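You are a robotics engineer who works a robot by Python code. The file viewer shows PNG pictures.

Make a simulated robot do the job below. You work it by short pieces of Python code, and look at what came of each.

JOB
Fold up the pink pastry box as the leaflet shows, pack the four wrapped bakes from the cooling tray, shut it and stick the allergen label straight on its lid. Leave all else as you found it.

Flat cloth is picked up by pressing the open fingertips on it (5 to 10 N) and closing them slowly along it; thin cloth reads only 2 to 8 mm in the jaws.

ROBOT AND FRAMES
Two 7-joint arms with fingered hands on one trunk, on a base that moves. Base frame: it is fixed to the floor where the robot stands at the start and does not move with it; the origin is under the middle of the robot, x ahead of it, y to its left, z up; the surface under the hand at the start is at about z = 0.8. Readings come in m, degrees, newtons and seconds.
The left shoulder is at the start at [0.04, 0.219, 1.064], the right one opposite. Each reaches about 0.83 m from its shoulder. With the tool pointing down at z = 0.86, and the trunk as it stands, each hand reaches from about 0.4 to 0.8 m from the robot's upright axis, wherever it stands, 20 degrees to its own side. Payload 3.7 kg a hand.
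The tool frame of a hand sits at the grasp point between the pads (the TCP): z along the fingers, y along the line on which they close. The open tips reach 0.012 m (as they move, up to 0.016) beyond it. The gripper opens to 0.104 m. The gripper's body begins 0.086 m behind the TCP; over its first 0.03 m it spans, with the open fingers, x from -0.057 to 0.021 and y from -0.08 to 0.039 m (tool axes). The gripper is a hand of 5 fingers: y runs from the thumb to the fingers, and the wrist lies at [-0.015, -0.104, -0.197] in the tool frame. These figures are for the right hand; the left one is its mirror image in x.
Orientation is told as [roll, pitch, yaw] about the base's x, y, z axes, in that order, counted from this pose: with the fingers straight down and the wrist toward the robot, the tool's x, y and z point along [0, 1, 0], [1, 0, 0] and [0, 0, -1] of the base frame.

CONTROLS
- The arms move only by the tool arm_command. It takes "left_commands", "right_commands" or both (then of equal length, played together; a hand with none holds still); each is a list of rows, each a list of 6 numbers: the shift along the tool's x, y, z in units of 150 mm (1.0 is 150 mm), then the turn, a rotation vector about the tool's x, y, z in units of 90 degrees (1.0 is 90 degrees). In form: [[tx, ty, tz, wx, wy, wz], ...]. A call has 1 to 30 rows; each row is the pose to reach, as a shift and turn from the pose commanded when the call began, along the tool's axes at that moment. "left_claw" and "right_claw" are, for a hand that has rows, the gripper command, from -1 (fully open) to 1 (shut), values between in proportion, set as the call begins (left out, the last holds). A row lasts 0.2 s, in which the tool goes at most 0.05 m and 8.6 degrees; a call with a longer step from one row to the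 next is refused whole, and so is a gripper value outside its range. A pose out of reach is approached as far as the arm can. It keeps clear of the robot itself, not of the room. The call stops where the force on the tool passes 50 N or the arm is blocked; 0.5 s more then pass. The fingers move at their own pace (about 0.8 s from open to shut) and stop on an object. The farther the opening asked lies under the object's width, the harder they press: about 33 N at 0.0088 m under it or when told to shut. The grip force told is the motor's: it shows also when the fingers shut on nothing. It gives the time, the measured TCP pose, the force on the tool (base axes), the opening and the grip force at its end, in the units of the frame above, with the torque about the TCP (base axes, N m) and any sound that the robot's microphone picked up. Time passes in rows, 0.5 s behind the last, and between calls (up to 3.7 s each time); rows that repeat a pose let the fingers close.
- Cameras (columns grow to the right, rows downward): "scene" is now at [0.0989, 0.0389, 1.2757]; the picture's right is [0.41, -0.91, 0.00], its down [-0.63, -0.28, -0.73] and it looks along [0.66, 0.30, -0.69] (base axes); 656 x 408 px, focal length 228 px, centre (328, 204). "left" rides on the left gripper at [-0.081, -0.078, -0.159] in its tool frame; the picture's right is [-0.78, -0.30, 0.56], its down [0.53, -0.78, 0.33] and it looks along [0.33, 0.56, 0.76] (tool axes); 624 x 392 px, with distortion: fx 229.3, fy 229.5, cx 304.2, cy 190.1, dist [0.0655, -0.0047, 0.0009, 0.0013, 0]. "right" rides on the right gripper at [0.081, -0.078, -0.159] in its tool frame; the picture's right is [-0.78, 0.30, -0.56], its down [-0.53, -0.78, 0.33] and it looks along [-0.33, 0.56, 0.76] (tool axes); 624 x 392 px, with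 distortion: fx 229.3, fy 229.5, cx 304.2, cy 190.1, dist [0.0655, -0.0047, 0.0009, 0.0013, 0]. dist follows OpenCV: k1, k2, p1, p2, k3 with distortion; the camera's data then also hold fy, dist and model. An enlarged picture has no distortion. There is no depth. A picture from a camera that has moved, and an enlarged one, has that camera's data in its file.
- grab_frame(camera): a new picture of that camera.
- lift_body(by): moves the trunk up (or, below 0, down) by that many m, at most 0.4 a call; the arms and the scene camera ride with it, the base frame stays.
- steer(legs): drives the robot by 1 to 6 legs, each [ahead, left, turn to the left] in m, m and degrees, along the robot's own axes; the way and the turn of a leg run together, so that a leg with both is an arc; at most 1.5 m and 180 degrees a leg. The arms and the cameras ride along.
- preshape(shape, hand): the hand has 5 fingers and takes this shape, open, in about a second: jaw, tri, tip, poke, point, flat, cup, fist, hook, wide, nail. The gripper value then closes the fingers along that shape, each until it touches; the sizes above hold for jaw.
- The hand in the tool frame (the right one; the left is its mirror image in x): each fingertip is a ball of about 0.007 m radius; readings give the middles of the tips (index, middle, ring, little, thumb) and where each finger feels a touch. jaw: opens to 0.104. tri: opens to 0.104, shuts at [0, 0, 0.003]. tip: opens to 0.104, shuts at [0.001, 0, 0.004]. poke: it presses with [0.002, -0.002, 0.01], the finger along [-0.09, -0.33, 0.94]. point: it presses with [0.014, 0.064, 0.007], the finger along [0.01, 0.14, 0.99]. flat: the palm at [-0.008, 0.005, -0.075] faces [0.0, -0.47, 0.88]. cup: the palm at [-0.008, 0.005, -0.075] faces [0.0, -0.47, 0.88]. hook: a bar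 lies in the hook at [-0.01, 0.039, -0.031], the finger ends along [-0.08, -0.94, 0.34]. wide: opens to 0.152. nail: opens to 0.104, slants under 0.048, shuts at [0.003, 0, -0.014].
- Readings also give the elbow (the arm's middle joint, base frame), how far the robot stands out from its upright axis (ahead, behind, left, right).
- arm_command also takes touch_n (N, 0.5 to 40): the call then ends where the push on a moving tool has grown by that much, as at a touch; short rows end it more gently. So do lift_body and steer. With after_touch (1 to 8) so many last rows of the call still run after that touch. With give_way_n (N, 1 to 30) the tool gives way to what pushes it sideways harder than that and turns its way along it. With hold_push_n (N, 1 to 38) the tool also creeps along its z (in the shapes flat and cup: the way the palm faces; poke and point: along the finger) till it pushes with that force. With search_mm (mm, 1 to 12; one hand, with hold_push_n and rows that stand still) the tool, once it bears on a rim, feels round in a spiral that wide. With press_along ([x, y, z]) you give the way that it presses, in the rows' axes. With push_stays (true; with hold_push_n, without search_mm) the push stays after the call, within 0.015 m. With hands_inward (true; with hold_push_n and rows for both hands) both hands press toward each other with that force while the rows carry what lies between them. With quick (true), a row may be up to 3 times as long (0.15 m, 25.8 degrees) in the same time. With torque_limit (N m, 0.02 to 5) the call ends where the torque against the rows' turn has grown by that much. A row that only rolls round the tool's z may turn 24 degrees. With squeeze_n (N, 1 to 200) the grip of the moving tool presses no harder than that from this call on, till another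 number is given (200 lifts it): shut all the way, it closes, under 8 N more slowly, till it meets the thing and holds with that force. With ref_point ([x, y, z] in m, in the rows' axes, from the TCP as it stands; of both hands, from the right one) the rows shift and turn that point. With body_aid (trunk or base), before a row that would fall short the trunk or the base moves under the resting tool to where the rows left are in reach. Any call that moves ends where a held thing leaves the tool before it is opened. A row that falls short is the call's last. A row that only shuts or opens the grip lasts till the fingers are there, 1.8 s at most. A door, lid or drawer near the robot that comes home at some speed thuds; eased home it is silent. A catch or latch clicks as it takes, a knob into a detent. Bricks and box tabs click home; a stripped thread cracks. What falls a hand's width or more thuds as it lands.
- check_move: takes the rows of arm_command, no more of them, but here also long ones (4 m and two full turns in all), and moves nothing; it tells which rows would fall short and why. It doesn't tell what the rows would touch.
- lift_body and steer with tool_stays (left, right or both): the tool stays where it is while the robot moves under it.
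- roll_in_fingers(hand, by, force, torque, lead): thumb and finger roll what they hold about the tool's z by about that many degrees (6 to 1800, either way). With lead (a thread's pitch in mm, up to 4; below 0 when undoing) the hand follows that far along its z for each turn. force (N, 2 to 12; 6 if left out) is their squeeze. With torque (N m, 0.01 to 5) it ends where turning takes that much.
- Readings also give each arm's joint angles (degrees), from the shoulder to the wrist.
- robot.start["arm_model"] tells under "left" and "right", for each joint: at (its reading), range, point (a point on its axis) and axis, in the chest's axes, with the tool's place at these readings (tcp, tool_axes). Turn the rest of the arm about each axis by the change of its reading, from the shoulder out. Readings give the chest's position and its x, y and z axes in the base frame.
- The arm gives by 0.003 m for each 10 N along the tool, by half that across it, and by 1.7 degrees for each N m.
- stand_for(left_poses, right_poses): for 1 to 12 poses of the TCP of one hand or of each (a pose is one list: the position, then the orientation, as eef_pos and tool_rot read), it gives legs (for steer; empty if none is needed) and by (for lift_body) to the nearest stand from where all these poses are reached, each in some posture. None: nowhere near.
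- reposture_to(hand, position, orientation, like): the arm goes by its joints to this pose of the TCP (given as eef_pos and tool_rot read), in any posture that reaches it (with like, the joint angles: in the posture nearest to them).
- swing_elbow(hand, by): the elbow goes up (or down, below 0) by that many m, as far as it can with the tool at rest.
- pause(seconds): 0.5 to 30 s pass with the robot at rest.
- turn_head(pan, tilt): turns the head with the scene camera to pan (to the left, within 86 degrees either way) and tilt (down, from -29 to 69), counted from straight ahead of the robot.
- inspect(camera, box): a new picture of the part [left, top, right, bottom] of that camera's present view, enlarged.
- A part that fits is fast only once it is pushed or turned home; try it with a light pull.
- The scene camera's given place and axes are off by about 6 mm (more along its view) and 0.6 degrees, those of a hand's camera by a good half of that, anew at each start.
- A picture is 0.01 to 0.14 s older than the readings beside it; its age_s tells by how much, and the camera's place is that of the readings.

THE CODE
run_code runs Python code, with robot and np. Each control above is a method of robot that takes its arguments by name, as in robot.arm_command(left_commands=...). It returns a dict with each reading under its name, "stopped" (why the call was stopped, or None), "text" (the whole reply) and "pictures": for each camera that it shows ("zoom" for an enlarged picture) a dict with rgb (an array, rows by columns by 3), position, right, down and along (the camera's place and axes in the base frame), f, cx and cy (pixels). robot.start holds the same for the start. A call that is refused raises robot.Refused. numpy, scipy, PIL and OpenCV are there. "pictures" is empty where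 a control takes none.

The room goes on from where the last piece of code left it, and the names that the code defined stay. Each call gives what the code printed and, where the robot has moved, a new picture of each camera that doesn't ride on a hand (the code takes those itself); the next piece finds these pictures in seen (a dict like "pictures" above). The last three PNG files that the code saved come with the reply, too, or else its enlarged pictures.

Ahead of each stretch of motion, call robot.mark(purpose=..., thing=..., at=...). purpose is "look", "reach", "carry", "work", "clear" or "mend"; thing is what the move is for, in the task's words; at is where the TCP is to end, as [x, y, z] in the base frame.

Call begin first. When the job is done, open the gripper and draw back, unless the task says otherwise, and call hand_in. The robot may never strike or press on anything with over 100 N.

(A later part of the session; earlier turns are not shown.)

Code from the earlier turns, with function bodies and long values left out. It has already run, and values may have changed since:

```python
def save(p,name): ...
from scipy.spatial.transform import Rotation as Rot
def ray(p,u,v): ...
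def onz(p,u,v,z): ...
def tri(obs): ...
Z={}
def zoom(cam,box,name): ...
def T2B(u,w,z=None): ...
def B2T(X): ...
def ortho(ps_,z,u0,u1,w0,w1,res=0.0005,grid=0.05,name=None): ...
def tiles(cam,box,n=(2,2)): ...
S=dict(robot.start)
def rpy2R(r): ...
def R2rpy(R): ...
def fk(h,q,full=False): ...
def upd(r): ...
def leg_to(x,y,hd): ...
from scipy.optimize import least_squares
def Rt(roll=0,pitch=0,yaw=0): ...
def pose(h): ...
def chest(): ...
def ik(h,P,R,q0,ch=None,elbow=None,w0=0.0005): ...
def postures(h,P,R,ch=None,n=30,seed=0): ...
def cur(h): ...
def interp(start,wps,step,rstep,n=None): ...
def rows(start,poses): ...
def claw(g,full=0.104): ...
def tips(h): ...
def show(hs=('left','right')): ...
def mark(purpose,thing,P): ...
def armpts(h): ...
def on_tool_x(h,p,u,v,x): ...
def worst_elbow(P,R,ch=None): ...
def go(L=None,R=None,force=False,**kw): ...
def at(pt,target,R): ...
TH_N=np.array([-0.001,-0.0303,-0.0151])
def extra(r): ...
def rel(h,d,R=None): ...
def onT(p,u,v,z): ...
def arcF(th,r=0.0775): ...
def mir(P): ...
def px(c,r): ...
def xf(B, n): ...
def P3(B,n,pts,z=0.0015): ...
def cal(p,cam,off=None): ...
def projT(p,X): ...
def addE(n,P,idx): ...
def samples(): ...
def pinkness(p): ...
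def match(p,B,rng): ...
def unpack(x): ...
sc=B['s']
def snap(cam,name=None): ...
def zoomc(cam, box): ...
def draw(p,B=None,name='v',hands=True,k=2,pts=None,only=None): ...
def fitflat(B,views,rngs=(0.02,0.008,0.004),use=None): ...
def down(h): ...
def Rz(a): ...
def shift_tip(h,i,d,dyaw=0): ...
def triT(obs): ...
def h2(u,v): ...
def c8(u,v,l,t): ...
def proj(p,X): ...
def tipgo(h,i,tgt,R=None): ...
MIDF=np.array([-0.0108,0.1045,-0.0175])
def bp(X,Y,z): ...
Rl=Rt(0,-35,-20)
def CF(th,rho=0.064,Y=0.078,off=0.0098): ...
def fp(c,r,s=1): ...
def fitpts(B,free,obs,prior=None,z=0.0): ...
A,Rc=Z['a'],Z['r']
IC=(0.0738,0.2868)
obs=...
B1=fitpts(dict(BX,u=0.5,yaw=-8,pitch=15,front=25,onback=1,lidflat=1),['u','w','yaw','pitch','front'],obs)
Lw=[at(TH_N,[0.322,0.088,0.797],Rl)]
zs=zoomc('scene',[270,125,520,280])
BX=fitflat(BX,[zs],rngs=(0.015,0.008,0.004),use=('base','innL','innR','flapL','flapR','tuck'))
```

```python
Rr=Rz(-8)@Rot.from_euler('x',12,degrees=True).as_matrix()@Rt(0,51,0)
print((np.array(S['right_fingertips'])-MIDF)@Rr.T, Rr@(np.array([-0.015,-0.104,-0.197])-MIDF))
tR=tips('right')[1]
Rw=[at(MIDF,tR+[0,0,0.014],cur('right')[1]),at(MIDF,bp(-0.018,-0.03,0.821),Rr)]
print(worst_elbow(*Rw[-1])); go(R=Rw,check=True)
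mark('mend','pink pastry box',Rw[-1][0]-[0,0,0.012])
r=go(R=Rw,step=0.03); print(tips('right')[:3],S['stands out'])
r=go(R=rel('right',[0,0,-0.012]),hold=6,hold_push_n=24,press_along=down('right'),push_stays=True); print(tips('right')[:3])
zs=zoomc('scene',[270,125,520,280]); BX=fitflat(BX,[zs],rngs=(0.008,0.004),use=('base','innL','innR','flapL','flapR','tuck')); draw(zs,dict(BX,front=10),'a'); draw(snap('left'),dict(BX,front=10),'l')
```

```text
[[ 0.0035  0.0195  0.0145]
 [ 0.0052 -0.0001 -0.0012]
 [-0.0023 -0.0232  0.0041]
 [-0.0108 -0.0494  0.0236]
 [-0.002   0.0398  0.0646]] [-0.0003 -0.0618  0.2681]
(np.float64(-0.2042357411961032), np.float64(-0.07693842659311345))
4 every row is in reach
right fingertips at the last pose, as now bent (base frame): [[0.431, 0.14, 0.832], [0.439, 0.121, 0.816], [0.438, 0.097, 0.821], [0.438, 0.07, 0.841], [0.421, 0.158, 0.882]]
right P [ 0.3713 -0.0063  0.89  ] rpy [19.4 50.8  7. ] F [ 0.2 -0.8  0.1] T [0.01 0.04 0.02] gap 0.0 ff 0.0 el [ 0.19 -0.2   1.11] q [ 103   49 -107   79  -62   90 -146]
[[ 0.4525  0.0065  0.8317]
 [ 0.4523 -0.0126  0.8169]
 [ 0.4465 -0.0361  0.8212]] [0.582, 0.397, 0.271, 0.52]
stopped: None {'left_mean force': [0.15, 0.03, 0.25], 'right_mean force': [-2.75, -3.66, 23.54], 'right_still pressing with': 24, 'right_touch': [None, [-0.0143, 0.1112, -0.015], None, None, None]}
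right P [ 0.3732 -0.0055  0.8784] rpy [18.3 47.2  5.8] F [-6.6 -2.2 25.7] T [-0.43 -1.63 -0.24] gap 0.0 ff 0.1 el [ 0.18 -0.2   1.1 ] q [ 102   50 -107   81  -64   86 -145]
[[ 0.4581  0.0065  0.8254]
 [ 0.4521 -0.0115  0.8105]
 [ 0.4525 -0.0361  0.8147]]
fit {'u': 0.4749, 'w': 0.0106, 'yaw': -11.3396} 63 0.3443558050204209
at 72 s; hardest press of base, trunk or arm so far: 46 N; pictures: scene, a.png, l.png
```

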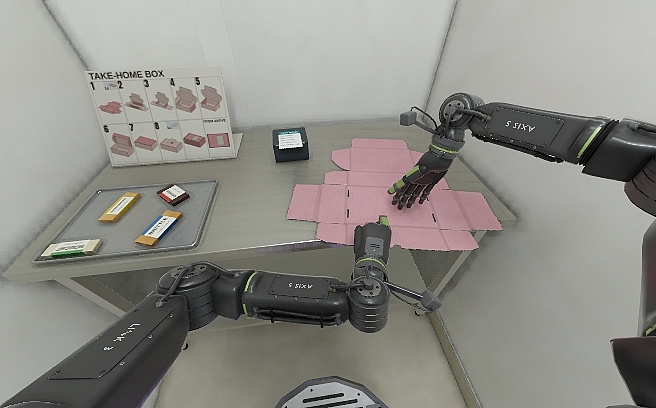

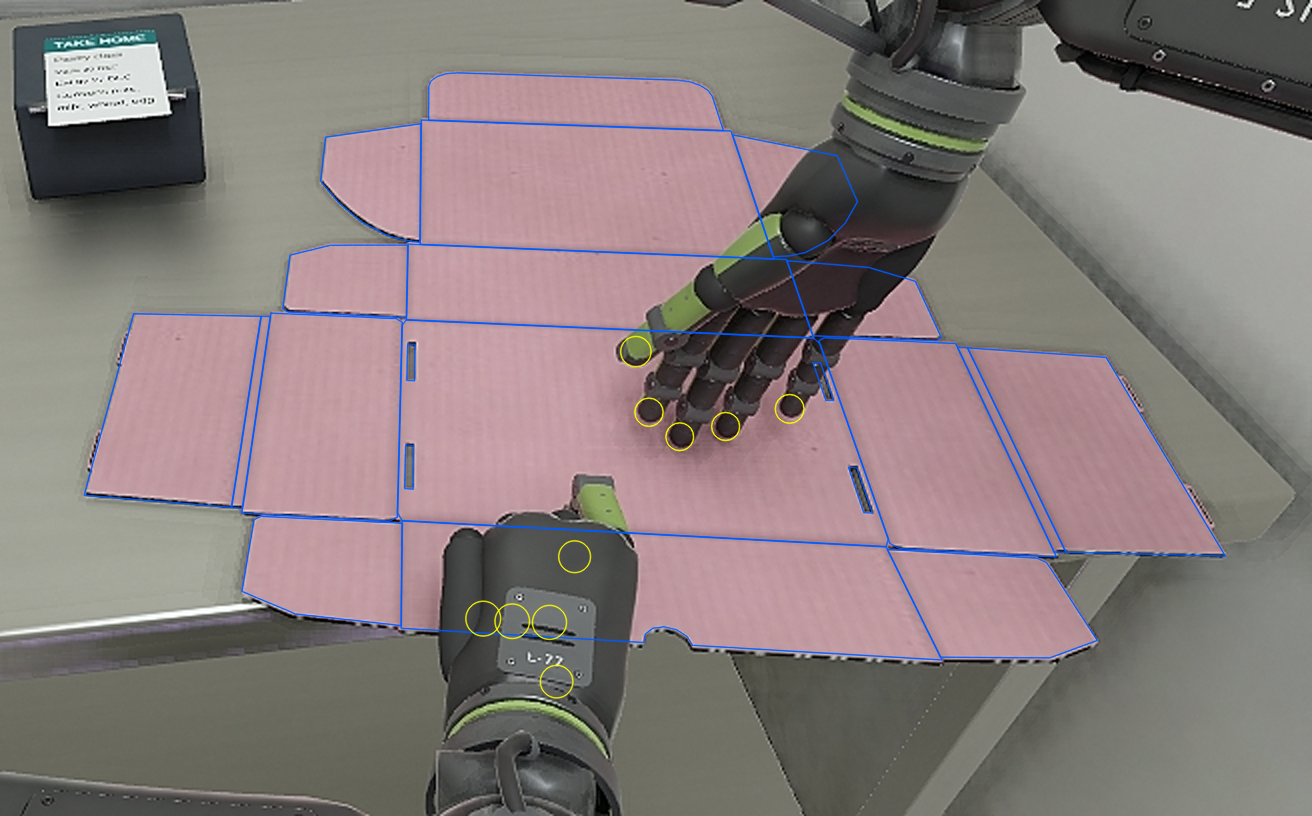

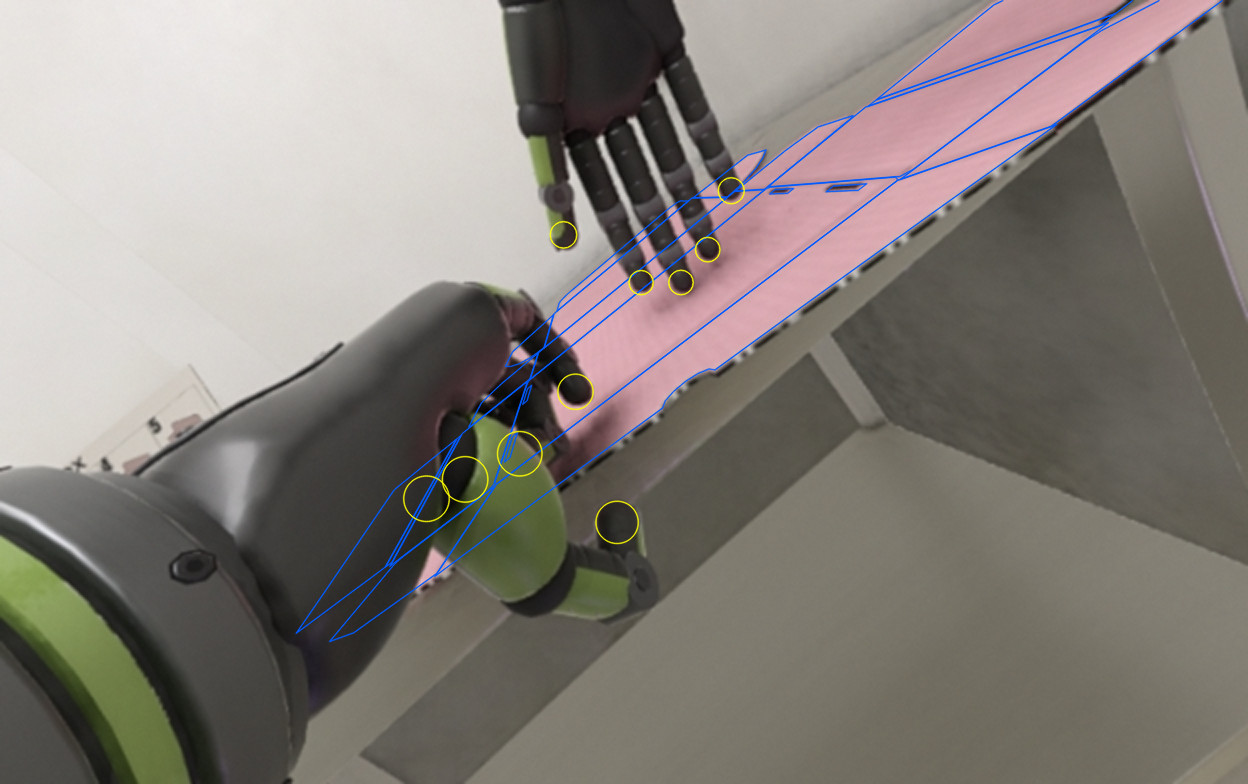

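```python
Rl=Rt(0,-35,-22)
Lw=[at(TH_N,CF(t,0.064,0.075),Rl) for t in (4,12,22,32,42,52)]
mark('work','front wall of the box',Lw[-1][0])
r=go(L=Lw,step=0.009,hold=3); print(tips('left')[4],S['left_fingertips'][4]); show(['right'])
def look(B,box=[270,125,520,280]):
    draw(zoomc('scene',box),B,'a'); draw(snap('left'),B,'l'); draw(snap('right'),B,'r')
look(dict(BX,front=50))
```

```text
stopped: None {'left_mean force': [-1.75, 0.86, -4.62], 'left_touch': [None, None, None, None, [-0.0011, -0.0227, -0.0158]], 'right_mean force': [-0.47, -0.94, 21.55], 'right_still pressing with': 24, 'right_touch': [None, [-0.0148, 0.1196, -0.028], None, None, None]}
left P [0.4005 0.0953 0.8487] rpy [ -0.1 -34.6 -21.7] F [-1.5  1.  -4.4] T [-0.06 -0.13  0.  ] gap 0.0443 ff 0.0 el [0.25 0.47 0.92] q [ 63   4 -88 106  -6 -81  79]
[0.3692 0.1062 0.8452] [-0.0015, -0.0293, -0.0159]
right P [ 0.3799 -0.0064  0.8723] rpy [18.4 45.6  5.8] F [ 4.4 -2.1 22.1] T [-0.38 -2.52 -0.13] gap 0.0 ff 0.1 el [ 0.18 -0.2   1.1 ] q [ 102   51 -106   82  -65   85 -146]
at 75 s; hardest press of base, trunk or arm so far: 46 N; pictures: scene, a.png, l.png, r.png
```

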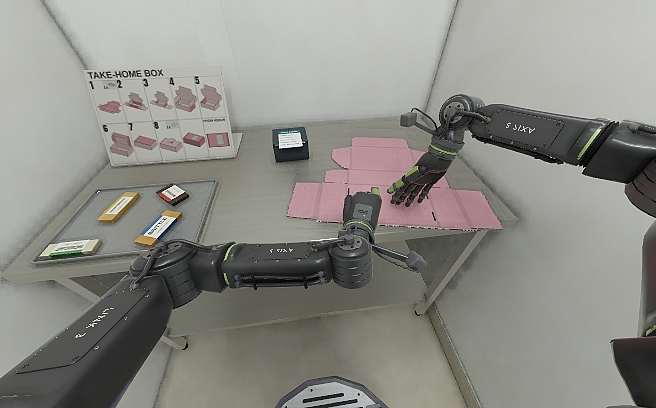

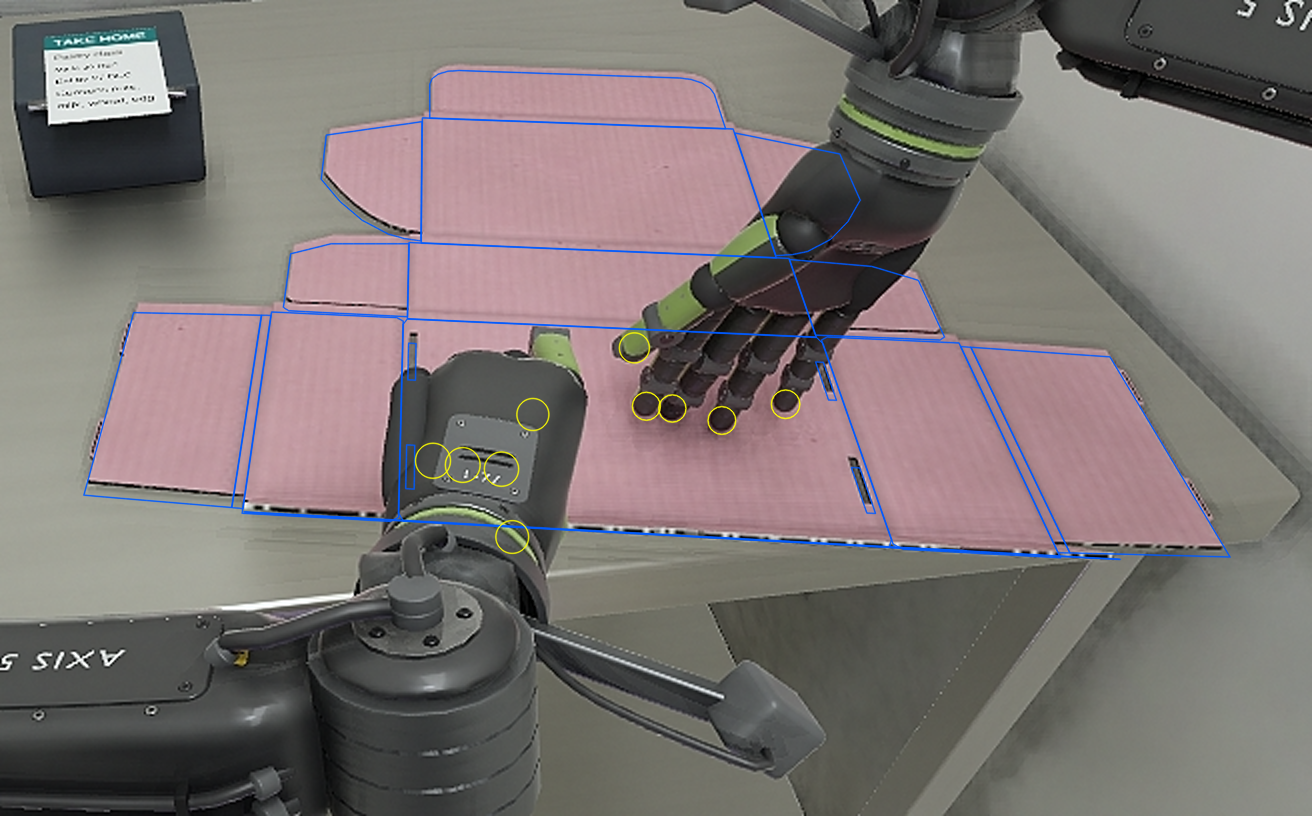

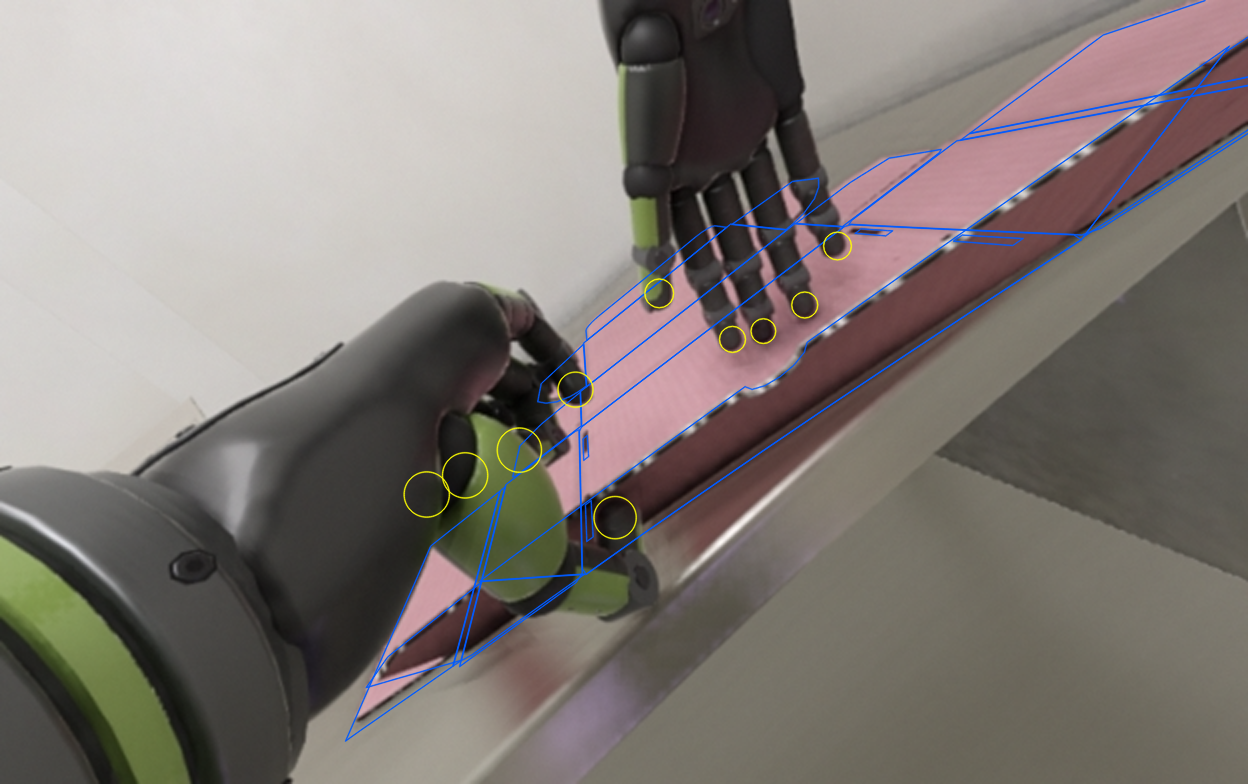

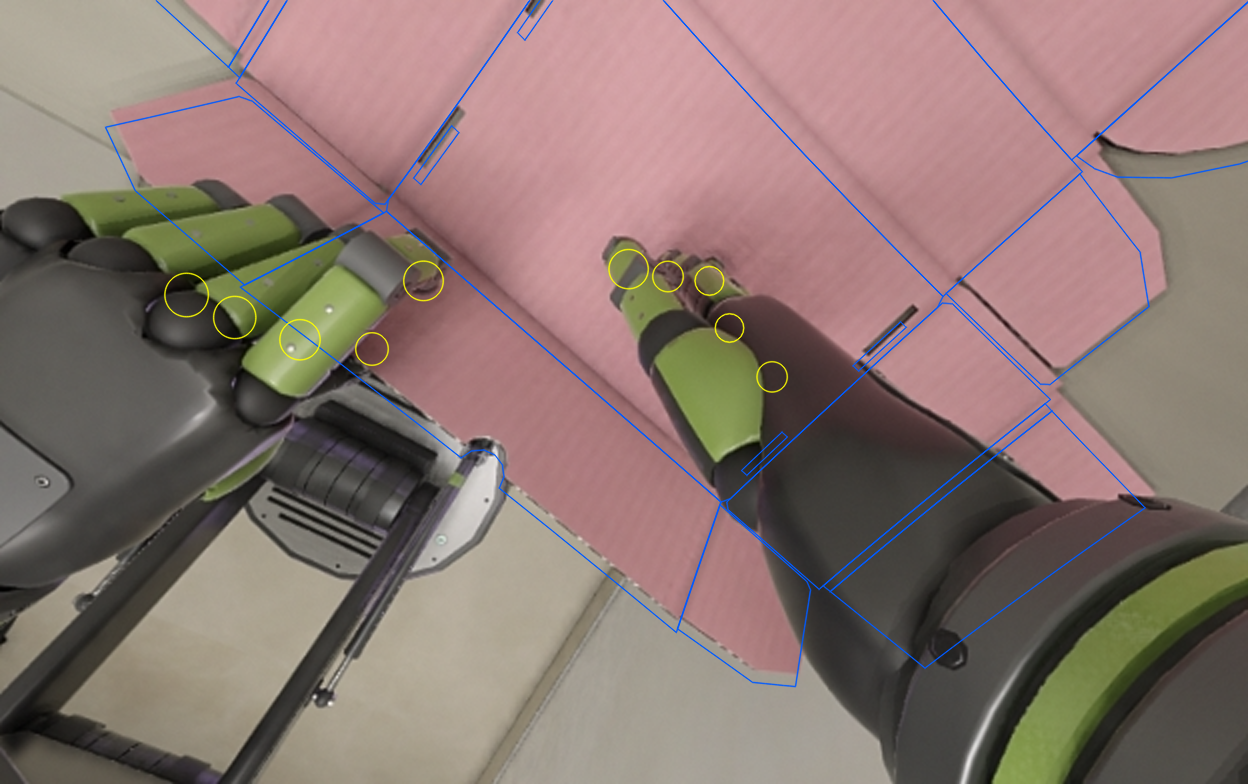

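```python
USE=('base','innL','innR','flapL','flapR','tuck')
BX=fitflat(dict(BX,u=BX['u']+0.009),[Z['a']],rngs=(0.008,0.004),use=USE)
Lw=[at(TH_N,CF(t,0.064,0.075),Rl) for t in (55,65,75,85,95,105,113)]
mark('work','front wall of the box',Lw[-1][0])
r=go(L=Lw,step=0.010,hold=3); print(tips('left')[4],S['left_fingertips'][4]); show(['right'])
look(dict(BX,front=110))
```

```text
fit {'u': 0.4817, 'w': 0.0095, 'yaw': -11.6661} 57 0.38644143046513524
stopped: None {'left_mean force': [-3.82, -0.71, 0.29], 'left_touch': [None, None, None, None, [0.0019, -0.0246, -0.0069]], 'right_mean force': [8.77, 0.59, 22.84], 'right_still pressing with': 24, 'right_touch': [None, [-0.0148, 0.1175, -0.0228], None, None, None]}
left P [0.4647 0.085  0.8689] rpy [ -0.2 -34.8 -21.7] F [-3.8  1.2  0.7] T [-0.01  0.01  0.04] gap 0.0443 ff 0.1 el [0.26 0.46 0.95] q [ 67   3 -83  94   0 -70  76]
[0.4334 0.0959 0.8652] [-0.0015, -0.0293, -0.0159]
right P [ 0.384  -0.0065  0.8721] rpy [18.  44.3  5.5] F [10.3 -2.9 22.7] T [-0.41 -2.96 -0.07] gap 0.0 ff 0.1 el [ 0.18 -0.2   1.1 ] q [ 102   51 -106   82  -66   84 -146]
at 78 s; hardest press of base, trunk or arm so far: 46 N; pictures: scene, a.png, l.png, r.png
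```

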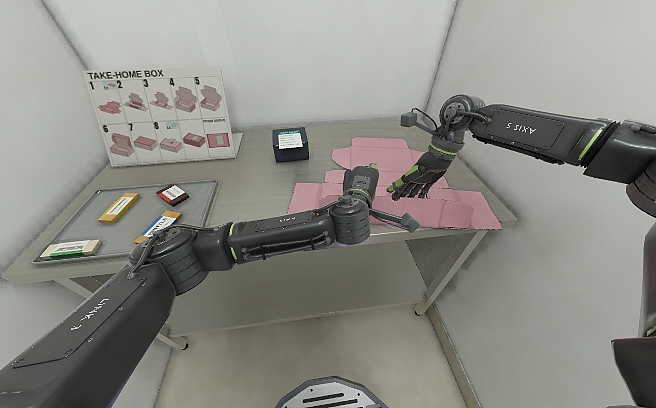

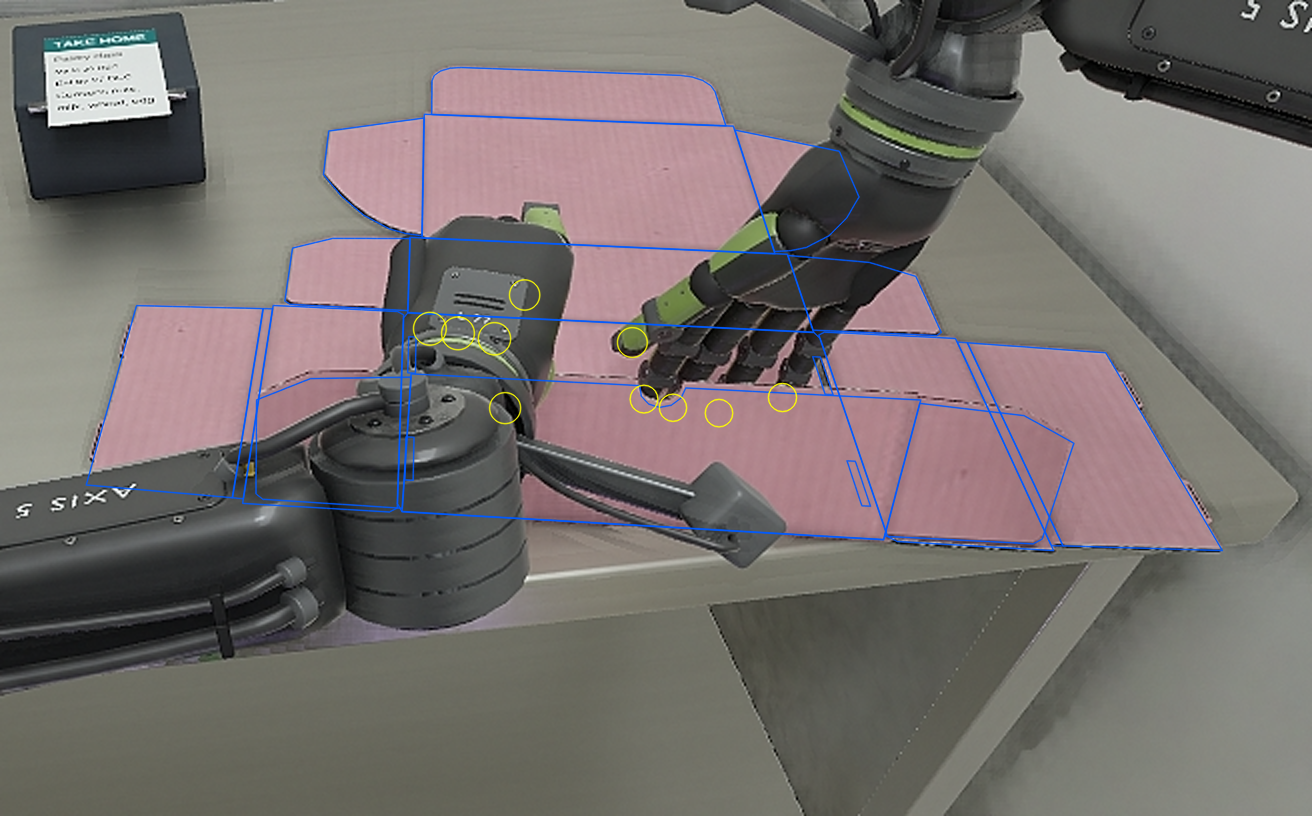

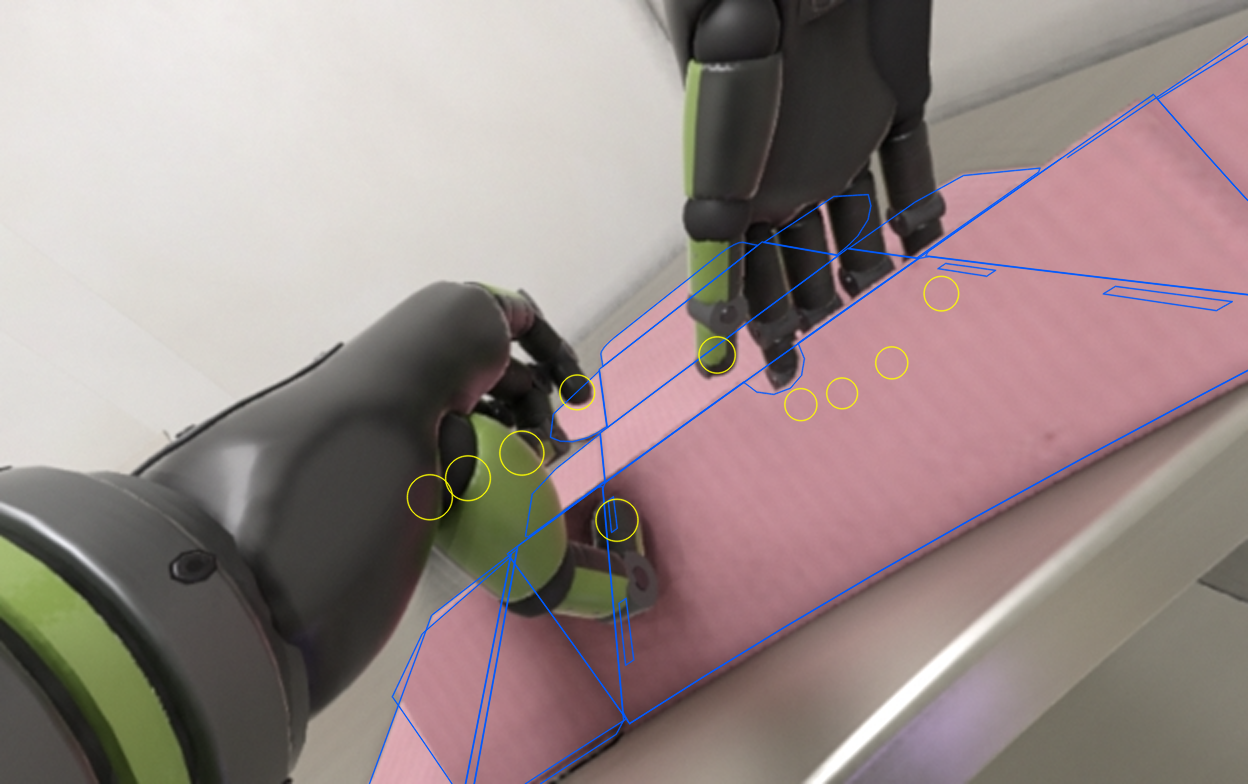

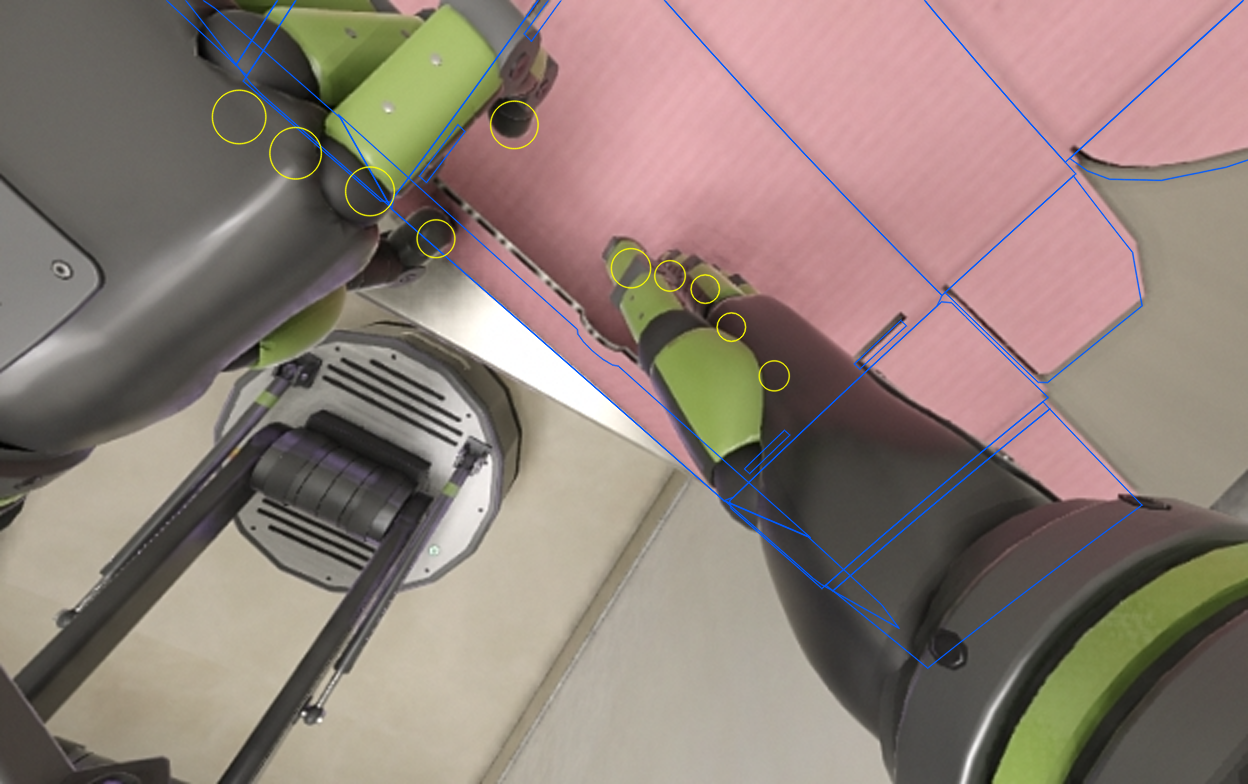

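```python
A=Z['a']; Lc=Z['l']
B1=fitpts(dict(BX,front=112),['front'],[(A,'front',(-0.1565,-0.1209),(921,398)),(A,'earFR',fp(975,1028,-1),(1026,411)),(A,'earFL',fp(975,1028),(312,371))])
Lw=[at(TH_N,CF(88,0.066,0.08),Rl),at(TH_N,bp(-0.125,0.12,0.875),Rl)]
mark('clear','front wall of the box',Lw[-1][0])
r=go(L=Lw,step=0.015); show(['right'])
BX=fitflat(BX,[zoomc('scene',[270,125,520,280])],rngs=(0.008,0.004),use=USE)
look(dict(BX,front=90))
```

```text
{'front': 111.4} [0.7 1.6 2. ]
stopped: None {'right_still pressing with': 24, 'right_touch': [None, [-0.0137, 0.1089, -0.0117], None, None, None]}
left P [0.4142 0.1422 0.8813] rpy [  0.1 -35.1 -22.2] F [-0.2  0.1  0.6] T [ 0.01 -0.    0.  ] gap 0.0443 ff 0.0 el [0.26 0.52 0.94] q [ 66  13 -84 114  -1 -79  76]
right P [ 0.384 -0.007  0.874] rpy [18.2 44.5  5.6] F [ 7.7 -0.9 26.5] T [-0.37 -2.78 -0.1 ] gap 0.0 ff 0.1 el [ 0.18 -0.2   1.11] q [ 102   51 -106   82  -66   84 -146]
fit {'u': 0.4813, 'w': 0.0097, 'yaw': -11.7475} 46 0.3901059927224728
at 80 s; hardest press of base, trunk or arm so far: 46 N; pictures: scene, a.png, l.png, r.png
```

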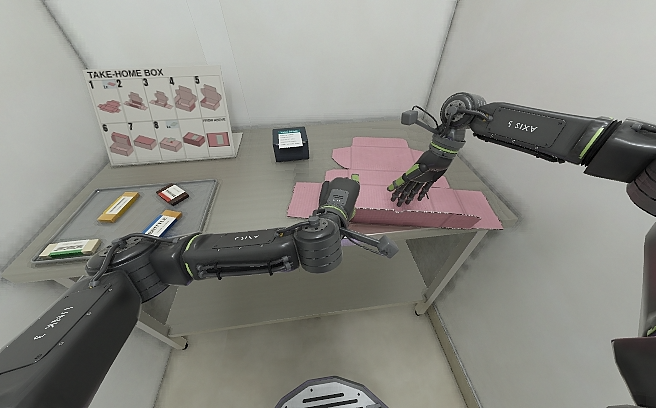

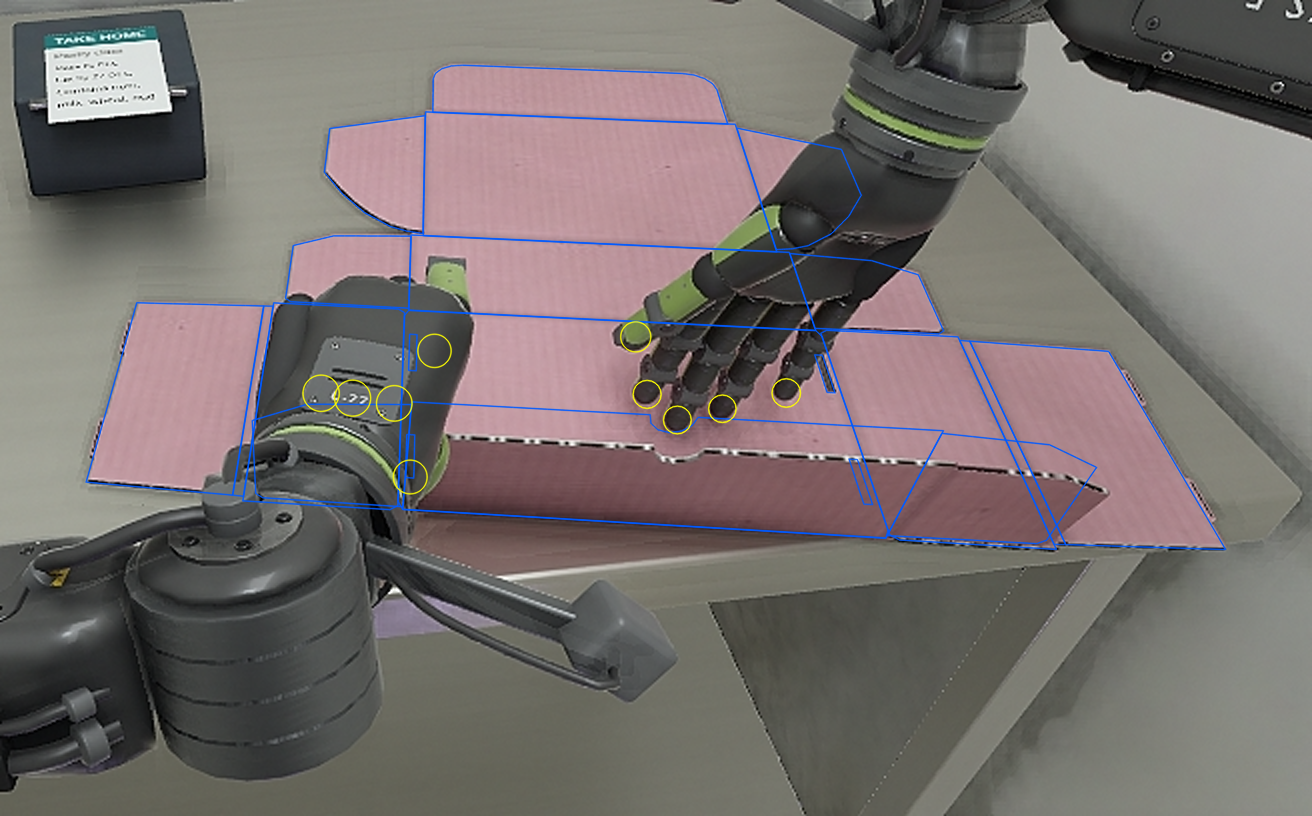

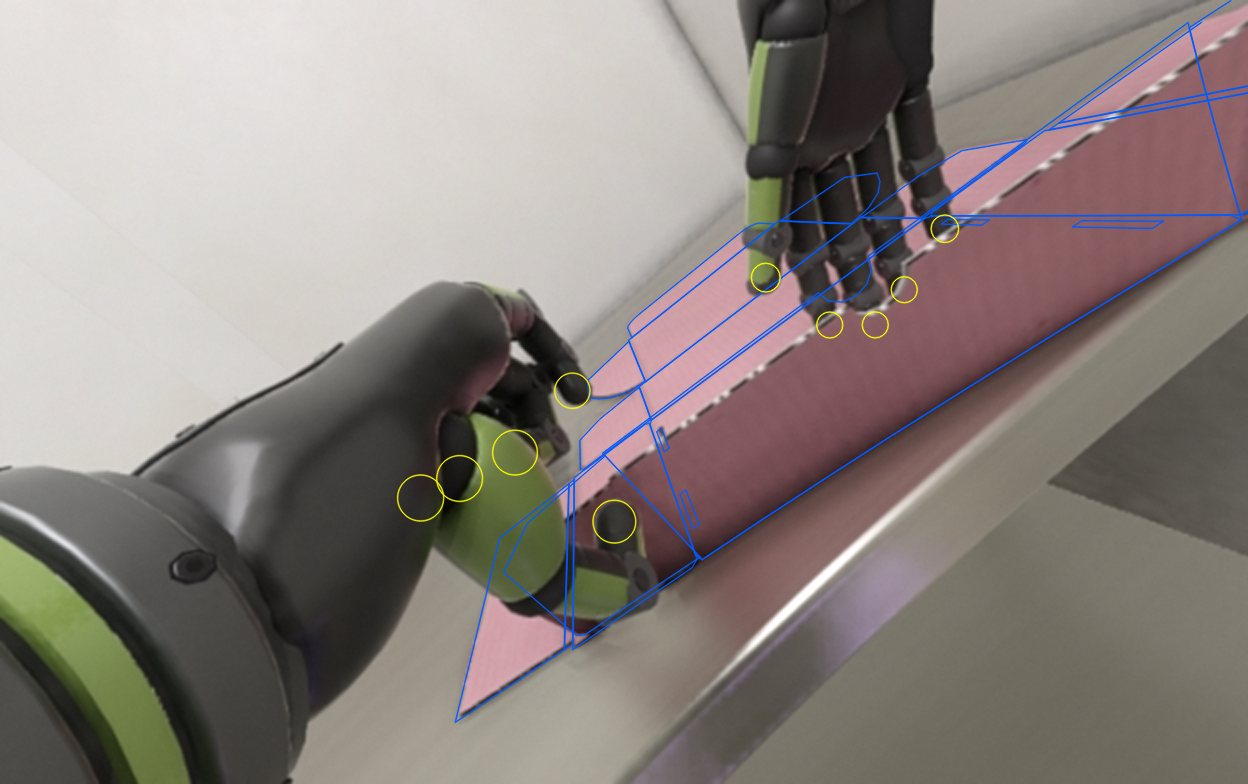

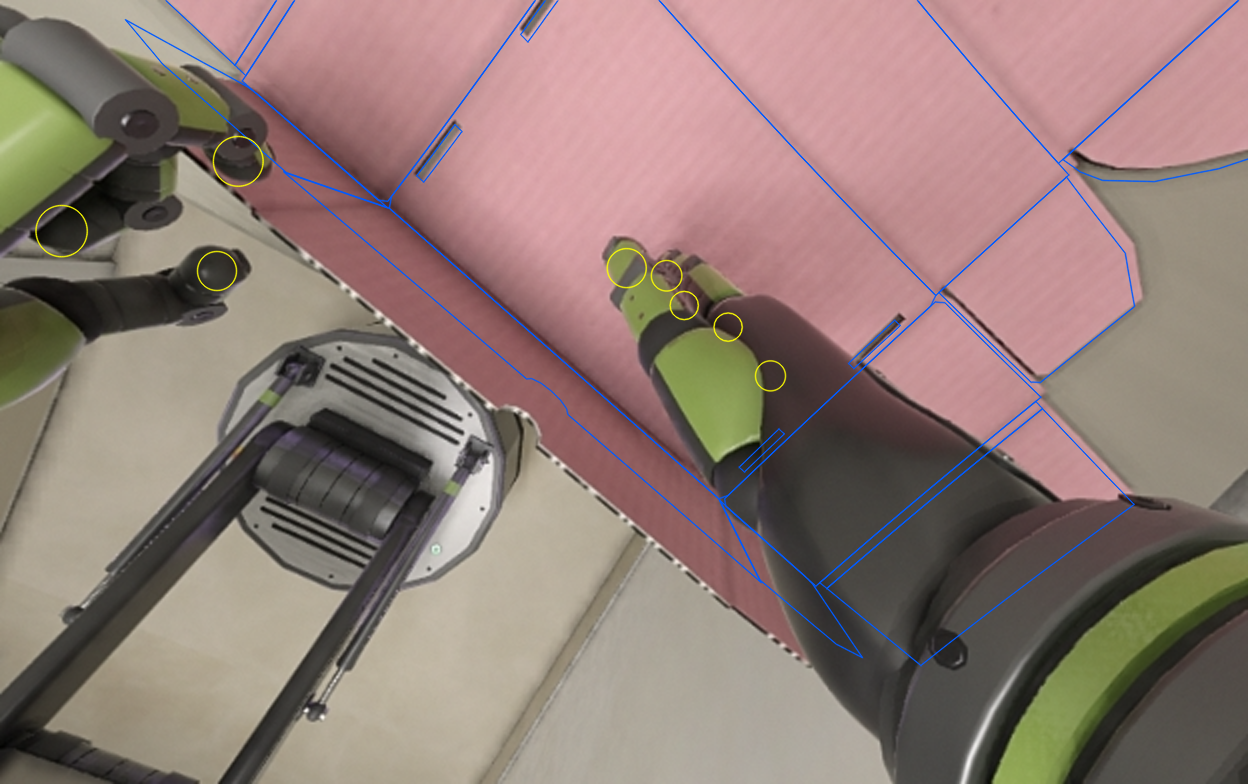

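```python
A=Z['a']
B1=fitpts(dict(BX,front=77),['front'],[(A,'front',(-0.1565,-0.011),(703,453)),(A,'front',(-0.1565,0.011),(655,450)),(A,'earFR',fp(1020,1006,-1),(1107,491))])
Lw=[at(TH_N,CF(t,0.064,0.082),Rl) for t in (76,90,102,112,121,129)]
mark('work','front wall of the box',Lw[-1][0])
r=go(L=Lw,step=0.014,hold=2); show(['right'])
draw(zoomc('scene',[330,150,490,250]),dict(BX,front=127),'b')
Lw=[at(TH_N,CF(t,0.066,0.082),Rl) for t in (110,92,78)]
mark('clear','front wall of the box',Lw[-1][0])
r=go(L=Lw,step=0.02)
BX=fitflat(BX,[zoomc('scene',[270,125,520,280])],rngs=(0.008,0.004),use=USE)
draw(zoomc('scene',[330,150,490,250]),dict(BX,front=90),'a'); draw(snap('right'),dict(BX,front=90),'r')
```

```text
{'front': 75.1} [0.3 0.5 1.1]
stopped: None {'left_mean force': [-4.8, -0.7, 0.88], 'left_touch': [None, None, None, None, [0.0025, -0.0256, -0.0075]], 'right_mean force': [1.93, 0.0, 25.01], 'right_still pressing with': 24, 'right_touch': [None, [-0.0154, 0.1135, -0.0179], None, None, None]}
left P [0.4821 0.0861 0.8632] rpy [  0.1 -35.  -22.3] F [-5.3  0.4  0. ] T [-0.01  0.04  0.04] gap 0.0443 ff 0.1 el [0.27 0.47 0.95] q [ 68   3 -84  91   0 -66  76]
right P [ 0.38   -0.0042  0.8746] rpy [18.5 45.5  6.1] F [ 2.4  0.1 24.4] T [-0.31 -2.43 -0.01] gap 0.0 ff 0.0 el [ 0.18 -0.2   1.1 ] q [ 102   51 -106   82  -65   85 -146]
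stopped: None {'right_still pressing with': 24, 'right_touch': [None, [-0.0147, 0.1138, -0.0179], None, None, None]}
left P [0.4293 0.0986 0.8676] rpy [  0.2 -35.1 -21.8] F [-0.2 -0.7 -0.2] T [ 0.02 -0.01  0.01] gap 0.0443 ff 0.1 el [0.25 0.48 0.94] q [ 66   5 -85 103  -3 -77  77]
fit {'u': 0.4813, 'w': 0.0096, 'yaw': -11.7555} 46 0.3913411547843871
at 84 s; hardest press of base, trunk or arm so far: 46 N; pictures: scene, b.png, a.png, r.png
```

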